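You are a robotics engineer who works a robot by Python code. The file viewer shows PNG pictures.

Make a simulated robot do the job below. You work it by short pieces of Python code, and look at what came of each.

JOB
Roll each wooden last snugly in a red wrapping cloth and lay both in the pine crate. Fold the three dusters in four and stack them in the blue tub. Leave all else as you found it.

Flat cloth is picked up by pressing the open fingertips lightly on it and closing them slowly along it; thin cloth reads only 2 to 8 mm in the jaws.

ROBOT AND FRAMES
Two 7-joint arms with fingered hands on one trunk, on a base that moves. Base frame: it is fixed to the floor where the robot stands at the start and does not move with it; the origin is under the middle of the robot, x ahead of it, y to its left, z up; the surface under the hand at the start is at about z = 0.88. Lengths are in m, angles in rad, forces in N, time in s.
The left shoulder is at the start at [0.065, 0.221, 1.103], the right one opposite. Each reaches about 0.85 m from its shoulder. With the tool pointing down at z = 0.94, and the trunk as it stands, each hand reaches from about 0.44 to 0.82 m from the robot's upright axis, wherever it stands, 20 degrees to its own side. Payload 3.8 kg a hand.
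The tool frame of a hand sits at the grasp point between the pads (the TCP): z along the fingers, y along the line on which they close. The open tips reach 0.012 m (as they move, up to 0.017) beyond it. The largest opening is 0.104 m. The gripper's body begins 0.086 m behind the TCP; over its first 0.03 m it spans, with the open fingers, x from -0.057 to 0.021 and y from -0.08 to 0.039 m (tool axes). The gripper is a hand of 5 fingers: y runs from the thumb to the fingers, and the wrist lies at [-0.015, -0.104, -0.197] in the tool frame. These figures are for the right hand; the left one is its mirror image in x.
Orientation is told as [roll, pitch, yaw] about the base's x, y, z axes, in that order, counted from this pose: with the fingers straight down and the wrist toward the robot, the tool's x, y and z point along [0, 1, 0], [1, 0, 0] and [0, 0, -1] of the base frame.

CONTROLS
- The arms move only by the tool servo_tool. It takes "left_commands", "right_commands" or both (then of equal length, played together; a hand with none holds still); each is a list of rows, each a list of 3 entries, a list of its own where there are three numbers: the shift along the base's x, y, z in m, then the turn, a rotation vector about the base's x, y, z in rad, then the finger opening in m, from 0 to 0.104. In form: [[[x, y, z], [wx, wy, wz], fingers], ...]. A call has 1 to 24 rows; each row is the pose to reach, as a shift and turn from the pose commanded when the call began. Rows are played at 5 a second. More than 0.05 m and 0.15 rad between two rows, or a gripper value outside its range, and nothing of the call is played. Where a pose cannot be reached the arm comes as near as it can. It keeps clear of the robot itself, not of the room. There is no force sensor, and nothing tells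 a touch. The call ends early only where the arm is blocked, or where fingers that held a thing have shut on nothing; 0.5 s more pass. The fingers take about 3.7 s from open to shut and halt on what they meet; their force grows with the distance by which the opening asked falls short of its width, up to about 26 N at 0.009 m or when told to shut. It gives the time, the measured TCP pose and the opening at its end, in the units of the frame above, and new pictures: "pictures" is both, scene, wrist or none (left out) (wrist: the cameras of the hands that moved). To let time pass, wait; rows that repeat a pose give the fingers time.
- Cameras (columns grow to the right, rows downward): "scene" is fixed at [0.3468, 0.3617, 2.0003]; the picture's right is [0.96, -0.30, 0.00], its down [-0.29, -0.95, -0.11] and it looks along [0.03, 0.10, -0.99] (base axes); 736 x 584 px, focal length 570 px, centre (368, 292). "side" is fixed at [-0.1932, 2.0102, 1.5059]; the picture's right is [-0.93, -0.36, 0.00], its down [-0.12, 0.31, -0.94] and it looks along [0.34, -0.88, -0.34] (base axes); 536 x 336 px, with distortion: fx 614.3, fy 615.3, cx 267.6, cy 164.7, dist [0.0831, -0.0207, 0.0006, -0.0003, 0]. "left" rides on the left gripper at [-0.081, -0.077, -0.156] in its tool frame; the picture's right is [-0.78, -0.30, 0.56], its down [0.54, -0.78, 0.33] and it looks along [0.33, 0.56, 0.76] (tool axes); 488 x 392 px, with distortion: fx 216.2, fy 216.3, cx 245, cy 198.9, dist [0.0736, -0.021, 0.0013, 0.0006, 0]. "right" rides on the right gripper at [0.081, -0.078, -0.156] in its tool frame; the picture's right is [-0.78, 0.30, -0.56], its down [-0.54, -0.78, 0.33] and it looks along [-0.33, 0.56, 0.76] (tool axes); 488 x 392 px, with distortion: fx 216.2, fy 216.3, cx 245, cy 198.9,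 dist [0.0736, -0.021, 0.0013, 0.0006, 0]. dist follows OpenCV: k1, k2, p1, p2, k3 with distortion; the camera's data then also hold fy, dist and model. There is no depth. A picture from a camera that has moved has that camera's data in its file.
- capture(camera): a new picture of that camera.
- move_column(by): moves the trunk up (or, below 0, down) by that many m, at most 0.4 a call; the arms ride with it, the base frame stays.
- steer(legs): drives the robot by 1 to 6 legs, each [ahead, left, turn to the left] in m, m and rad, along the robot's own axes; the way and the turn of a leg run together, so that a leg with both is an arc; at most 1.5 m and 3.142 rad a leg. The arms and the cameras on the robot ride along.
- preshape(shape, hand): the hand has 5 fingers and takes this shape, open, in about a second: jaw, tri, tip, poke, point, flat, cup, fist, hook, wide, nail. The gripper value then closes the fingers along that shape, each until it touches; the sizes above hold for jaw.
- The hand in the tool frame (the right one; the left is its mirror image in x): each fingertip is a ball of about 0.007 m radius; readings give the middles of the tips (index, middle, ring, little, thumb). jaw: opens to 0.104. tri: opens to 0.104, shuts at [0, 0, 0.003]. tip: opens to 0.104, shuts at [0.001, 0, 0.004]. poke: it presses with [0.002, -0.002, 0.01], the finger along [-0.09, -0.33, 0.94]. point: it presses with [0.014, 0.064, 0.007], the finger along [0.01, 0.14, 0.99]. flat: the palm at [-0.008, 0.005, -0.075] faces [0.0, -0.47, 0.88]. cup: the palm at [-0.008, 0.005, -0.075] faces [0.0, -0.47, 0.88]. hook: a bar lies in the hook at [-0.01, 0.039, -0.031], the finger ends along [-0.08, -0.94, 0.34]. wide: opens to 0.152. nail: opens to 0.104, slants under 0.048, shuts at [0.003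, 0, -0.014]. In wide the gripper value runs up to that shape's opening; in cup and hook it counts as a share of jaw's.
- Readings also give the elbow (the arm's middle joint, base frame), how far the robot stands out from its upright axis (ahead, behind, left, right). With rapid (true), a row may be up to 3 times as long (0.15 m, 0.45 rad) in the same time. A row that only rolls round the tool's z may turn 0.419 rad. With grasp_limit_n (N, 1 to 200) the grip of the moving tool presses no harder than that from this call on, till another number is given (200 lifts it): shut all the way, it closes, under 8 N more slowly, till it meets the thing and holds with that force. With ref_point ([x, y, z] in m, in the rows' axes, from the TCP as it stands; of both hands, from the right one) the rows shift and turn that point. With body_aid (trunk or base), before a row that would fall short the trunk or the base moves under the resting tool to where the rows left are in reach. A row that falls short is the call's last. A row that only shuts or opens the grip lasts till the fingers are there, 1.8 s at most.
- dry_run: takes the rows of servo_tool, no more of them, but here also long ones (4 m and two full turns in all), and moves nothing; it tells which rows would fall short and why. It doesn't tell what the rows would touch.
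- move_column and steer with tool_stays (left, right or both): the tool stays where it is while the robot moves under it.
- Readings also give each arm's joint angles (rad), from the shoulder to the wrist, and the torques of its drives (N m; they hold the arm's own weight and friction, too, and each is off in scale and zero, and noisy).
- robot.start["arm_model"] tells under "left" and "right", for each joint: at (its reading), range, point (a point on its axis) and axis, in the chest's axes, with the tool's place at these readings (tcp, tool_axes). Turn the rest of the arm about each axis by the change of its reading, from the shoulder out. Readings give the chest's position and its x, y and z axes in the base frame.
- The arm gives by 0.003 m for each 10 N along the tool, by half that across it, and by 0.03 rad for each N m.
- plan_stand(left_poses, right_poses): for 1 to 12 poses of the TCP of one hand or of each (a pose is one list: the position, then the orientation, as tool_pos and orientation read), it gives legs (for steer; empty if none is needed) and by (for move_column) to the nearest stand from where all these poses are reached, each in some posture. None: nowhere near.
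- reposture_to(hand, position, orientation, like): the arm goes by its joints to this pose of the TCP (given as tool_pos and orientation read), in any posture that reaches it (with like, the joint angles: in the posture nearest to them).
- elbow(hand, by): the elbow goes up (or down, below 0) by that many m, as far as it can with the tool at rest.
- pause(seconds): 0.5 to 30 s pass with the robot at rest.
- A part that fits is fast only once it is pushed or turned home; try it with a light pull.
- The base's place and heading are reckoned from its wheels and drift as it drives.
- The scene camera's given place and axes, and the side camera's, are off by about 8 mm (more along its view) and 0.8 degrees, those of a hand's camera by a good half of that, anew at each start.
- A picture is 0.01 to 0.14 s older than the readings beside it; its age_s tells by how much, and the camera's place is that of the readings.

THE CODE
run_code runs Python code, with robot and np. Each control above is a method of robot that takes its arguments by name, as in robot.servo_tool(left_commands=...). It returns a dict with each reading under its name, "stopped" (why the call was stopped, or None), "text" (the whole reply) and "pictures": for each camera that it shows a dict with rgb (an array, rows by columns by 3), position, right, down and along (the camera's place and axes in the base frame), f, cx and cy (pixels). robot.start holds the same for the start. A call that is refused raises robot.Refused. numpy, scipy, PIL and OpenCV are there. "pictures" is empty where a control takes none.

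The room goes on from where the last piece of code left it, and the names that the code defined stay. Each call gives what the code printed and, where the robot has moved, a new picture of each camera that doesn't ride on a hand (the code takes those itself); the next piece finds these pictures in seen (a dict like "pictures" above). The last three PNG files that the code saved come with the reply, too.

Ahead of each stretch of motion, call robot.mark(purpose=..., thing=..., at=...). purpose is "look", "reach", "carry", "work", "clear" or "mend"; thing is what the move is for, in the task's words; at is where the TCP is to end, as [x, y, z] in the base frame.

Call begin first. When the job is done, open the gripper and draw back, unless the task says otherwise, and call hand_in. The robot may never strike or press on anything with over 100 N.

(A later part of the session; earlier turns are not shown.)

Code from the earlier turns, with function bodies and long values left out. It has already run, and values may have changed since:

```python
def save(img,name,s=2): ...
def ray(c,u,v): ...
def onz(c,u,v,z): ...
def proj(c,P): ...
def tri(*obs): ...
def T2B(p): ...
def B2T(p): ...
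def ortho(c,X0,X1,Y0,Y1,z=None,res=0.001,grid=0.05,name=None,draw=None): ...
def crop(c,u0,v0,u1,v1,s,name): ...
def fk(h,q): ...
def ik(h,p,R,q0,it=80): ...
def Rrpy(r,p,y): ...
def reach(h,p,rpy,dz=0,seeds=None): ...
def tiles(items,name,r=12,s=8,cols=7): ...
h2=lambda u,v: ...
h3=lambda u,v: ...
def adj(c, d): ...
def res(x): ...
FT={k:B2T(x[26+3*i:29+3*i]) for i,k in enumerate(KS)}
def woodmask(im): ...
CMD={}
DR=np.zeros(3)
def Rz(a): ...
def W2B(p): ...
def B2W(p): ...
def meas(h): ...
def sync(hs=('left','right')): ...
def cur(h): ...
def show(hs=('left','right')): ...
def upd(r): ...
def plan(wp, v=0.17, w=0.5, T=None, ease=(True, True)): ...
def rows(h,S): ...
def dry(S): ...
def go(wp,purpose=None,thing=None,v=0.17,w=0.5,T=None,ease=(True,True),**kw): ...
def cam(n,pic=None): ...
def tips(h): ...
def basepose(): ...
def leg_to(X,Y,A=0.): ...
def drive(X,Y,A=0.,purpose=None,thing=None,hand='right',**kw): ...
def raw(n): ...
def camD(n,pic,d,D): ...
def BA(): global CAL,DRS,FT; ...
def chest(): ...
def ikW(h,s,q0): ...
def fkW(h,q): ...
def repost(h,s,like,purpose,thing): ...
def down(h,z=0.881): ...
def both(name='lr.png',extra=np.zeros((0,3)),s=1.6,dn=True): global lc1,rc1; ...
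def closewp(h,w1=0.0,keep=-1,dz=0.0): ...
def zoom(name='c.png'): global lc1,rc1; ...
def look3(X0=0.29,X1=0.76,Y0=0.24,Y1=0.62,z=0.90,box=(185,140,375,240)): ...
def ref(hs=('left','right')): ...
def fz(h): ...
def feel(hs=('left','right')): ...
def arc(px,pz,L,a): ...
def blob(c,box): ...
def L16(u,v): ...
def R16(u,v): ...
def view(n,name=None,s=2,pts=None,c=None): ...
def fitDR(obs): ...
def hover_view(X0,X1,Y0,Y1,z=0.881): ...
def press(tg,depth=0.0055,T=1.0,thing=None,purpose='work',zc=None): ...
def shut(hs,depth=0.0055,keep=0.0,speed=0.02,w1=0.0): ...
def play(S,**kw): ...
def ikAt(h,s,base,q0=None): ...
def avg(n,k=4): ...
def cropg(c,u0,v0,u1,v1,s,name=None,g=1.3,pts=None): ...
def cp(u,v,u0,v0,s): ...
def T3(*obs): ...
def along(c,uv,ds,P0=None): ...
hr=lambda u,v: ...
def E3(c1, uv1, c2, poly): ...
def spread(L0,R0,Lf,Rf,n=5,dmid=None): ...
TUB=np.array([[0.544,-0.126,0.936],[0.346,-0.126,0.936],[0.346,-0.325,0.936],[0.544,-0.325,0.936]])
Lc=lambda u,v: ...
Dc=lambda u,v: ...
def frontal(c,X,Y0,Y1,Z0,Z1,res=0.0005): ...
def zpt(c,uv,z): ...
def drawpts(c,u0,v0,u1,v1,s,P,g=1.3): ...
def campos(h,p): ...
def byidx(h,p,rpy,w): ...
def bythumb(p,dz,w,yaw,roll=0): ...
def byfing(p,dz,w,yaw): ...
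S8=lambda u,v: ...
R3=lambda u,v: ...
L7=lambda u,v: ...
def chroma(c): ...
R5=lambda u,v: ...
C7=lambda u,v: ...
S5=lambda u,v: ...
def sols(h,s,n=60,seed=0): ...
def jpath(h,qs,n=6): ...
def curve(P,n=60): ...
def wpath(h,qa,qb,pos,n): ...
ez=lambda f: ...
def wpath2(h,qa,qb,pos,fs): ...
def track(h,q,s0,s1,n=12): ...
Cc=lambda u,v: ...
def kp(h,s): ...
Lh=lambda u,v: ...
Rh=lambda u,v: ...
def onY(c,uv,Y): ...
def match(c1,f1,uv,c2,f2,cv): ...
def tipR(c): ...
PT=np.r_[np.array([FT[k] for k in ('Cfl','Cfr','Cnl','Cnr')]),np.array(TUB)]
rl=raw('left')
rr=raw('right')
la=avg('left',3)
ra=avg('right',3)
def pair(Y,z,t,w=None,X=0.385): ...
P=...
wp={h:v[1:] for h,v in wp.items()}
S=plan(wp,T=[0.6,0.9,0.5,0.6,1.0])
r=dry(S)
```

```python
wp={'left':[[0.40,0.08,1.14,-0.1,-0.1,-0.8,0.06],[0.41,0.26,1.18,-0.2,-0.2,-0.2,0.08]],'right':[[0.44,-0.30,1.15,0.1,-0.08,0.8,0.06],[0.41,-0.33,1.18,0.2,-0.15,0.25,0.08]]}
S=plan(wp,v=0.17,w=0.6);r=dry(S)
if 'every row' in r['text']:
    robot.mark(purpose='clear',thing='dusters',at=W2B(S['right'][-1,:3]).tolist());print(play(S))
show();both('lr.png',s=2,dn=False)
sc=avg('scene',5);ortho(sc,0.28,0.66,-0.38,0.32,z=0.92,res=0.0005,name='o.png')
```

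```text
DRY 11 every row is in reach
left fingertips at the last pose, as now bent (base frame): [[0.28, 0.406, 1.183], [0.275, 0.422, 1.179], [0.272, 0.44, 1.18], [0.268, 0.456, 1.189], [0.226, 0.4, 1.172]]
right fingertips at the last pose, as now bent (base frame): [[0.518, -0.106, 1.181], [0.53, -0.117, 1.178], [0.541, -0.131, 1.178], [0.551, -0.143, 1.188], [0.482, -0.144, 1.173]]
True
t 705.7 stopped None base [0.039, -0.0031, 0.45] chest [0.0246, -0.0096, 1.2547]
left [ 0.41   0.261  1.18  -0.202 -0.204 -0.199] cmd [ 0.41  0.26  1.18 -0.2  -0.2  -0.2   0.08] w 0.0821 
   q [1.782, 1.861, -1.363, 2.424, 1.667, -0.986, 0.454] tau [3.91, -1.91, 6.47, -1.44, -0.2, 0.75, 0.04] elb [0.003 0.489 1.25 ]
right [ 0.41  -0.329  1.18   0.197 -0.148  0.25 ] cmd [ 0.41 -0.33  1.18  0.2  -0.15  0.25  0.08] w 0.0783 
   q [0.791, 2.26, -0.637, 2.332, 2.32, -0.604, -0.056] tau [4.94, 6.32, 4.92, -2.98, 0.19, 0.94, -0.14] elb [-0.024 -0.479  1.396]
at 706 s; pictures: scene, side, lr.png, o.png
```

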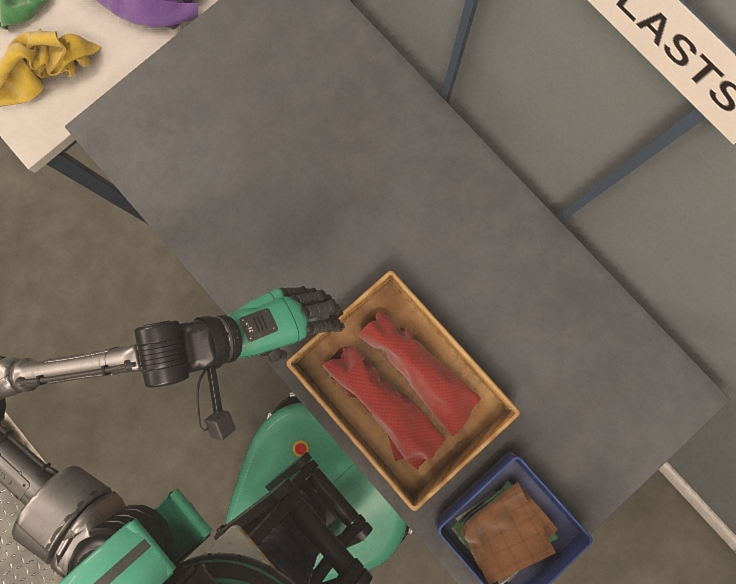

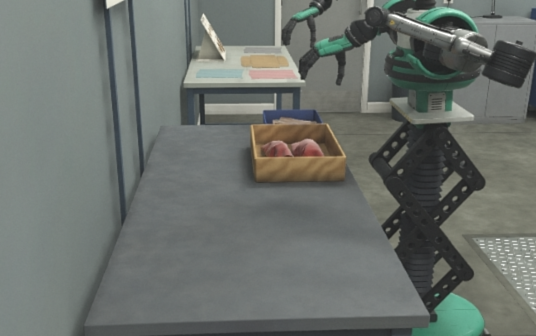

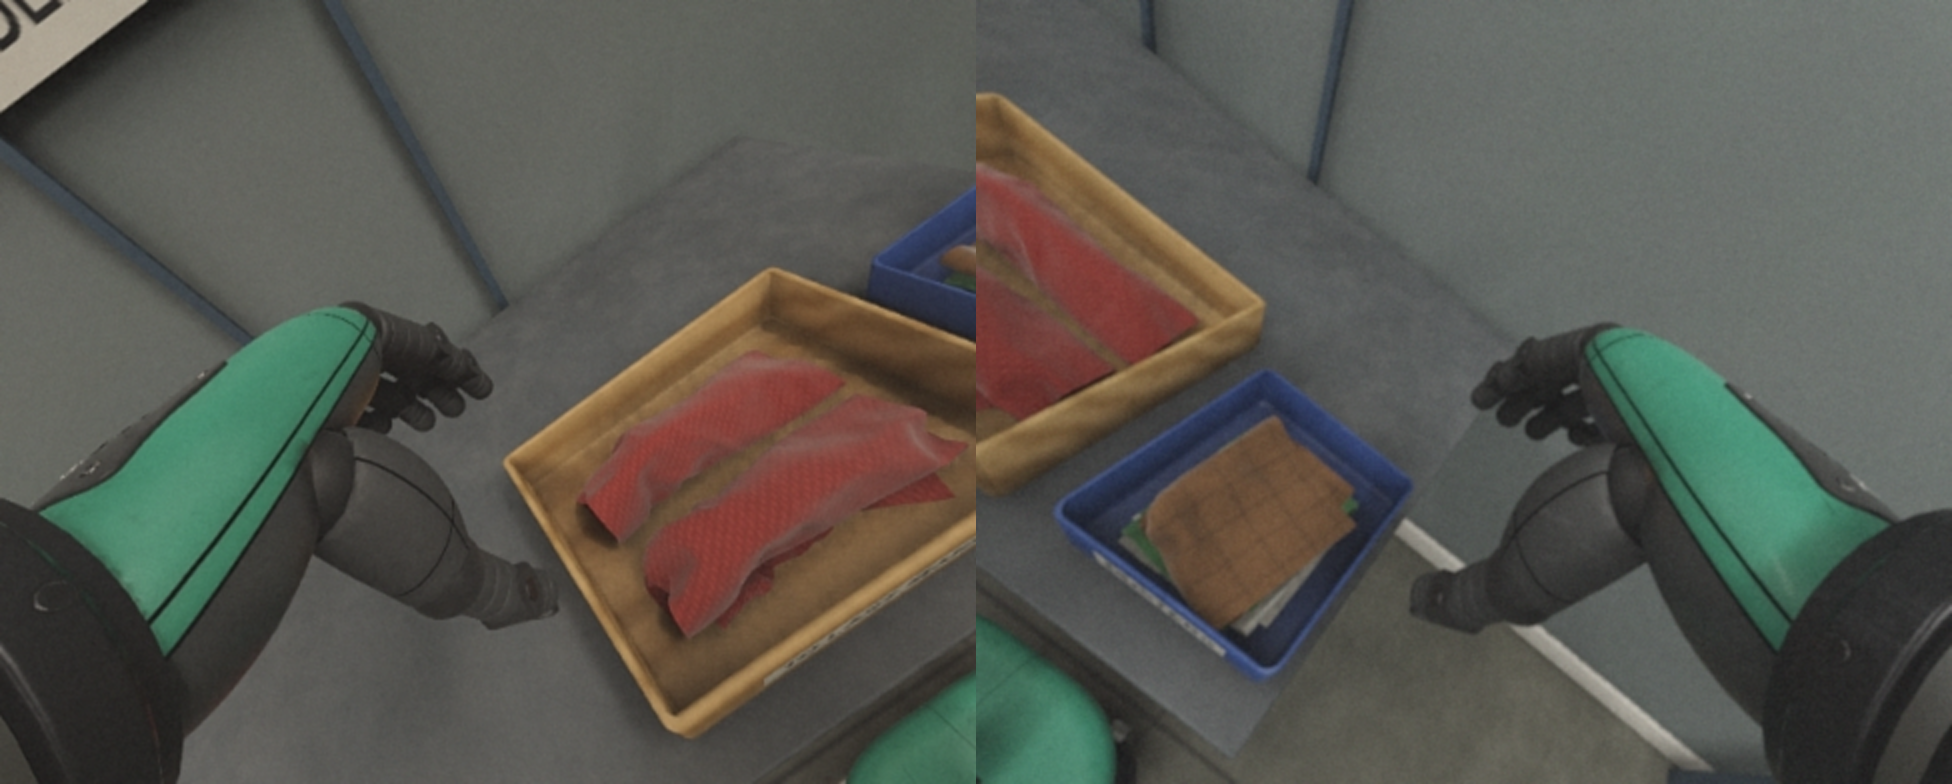

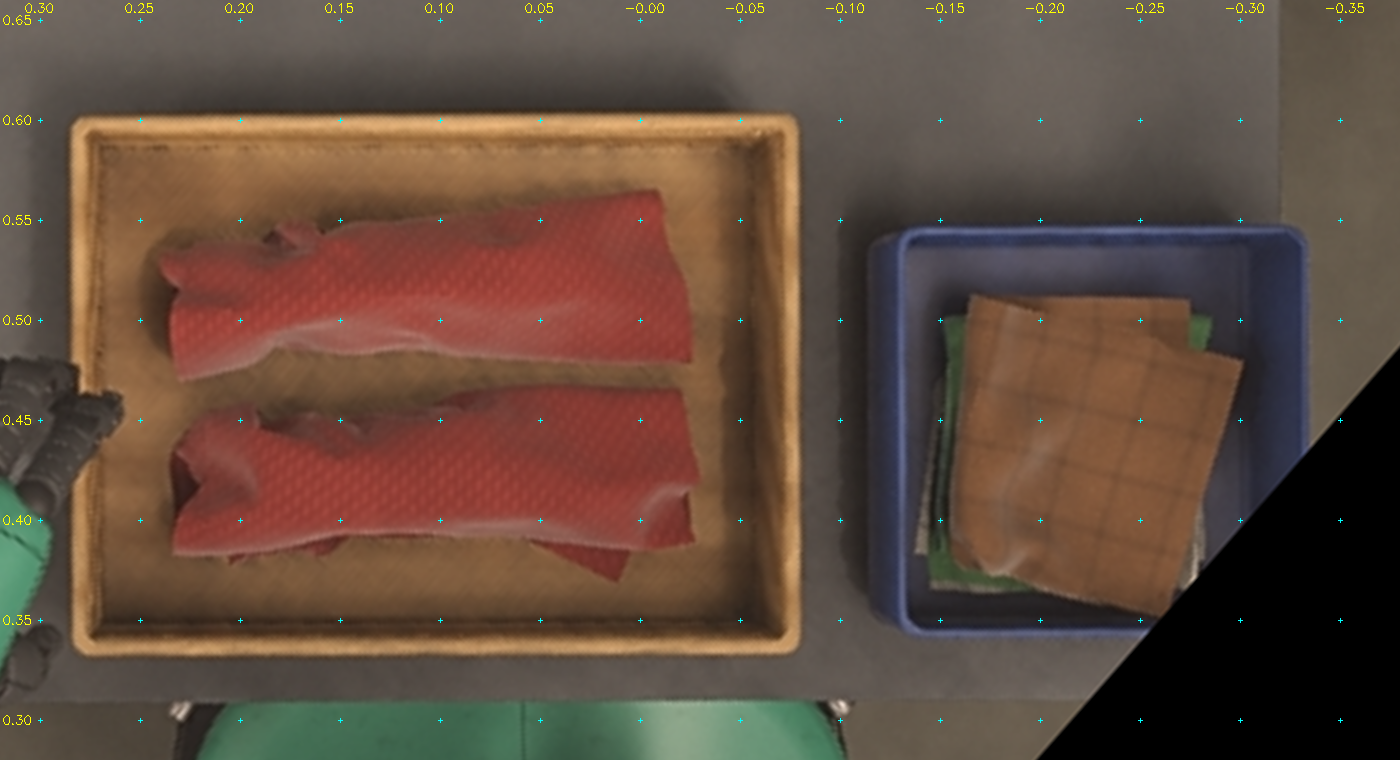

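Request:
hand_in()

```text
Handed in.
```

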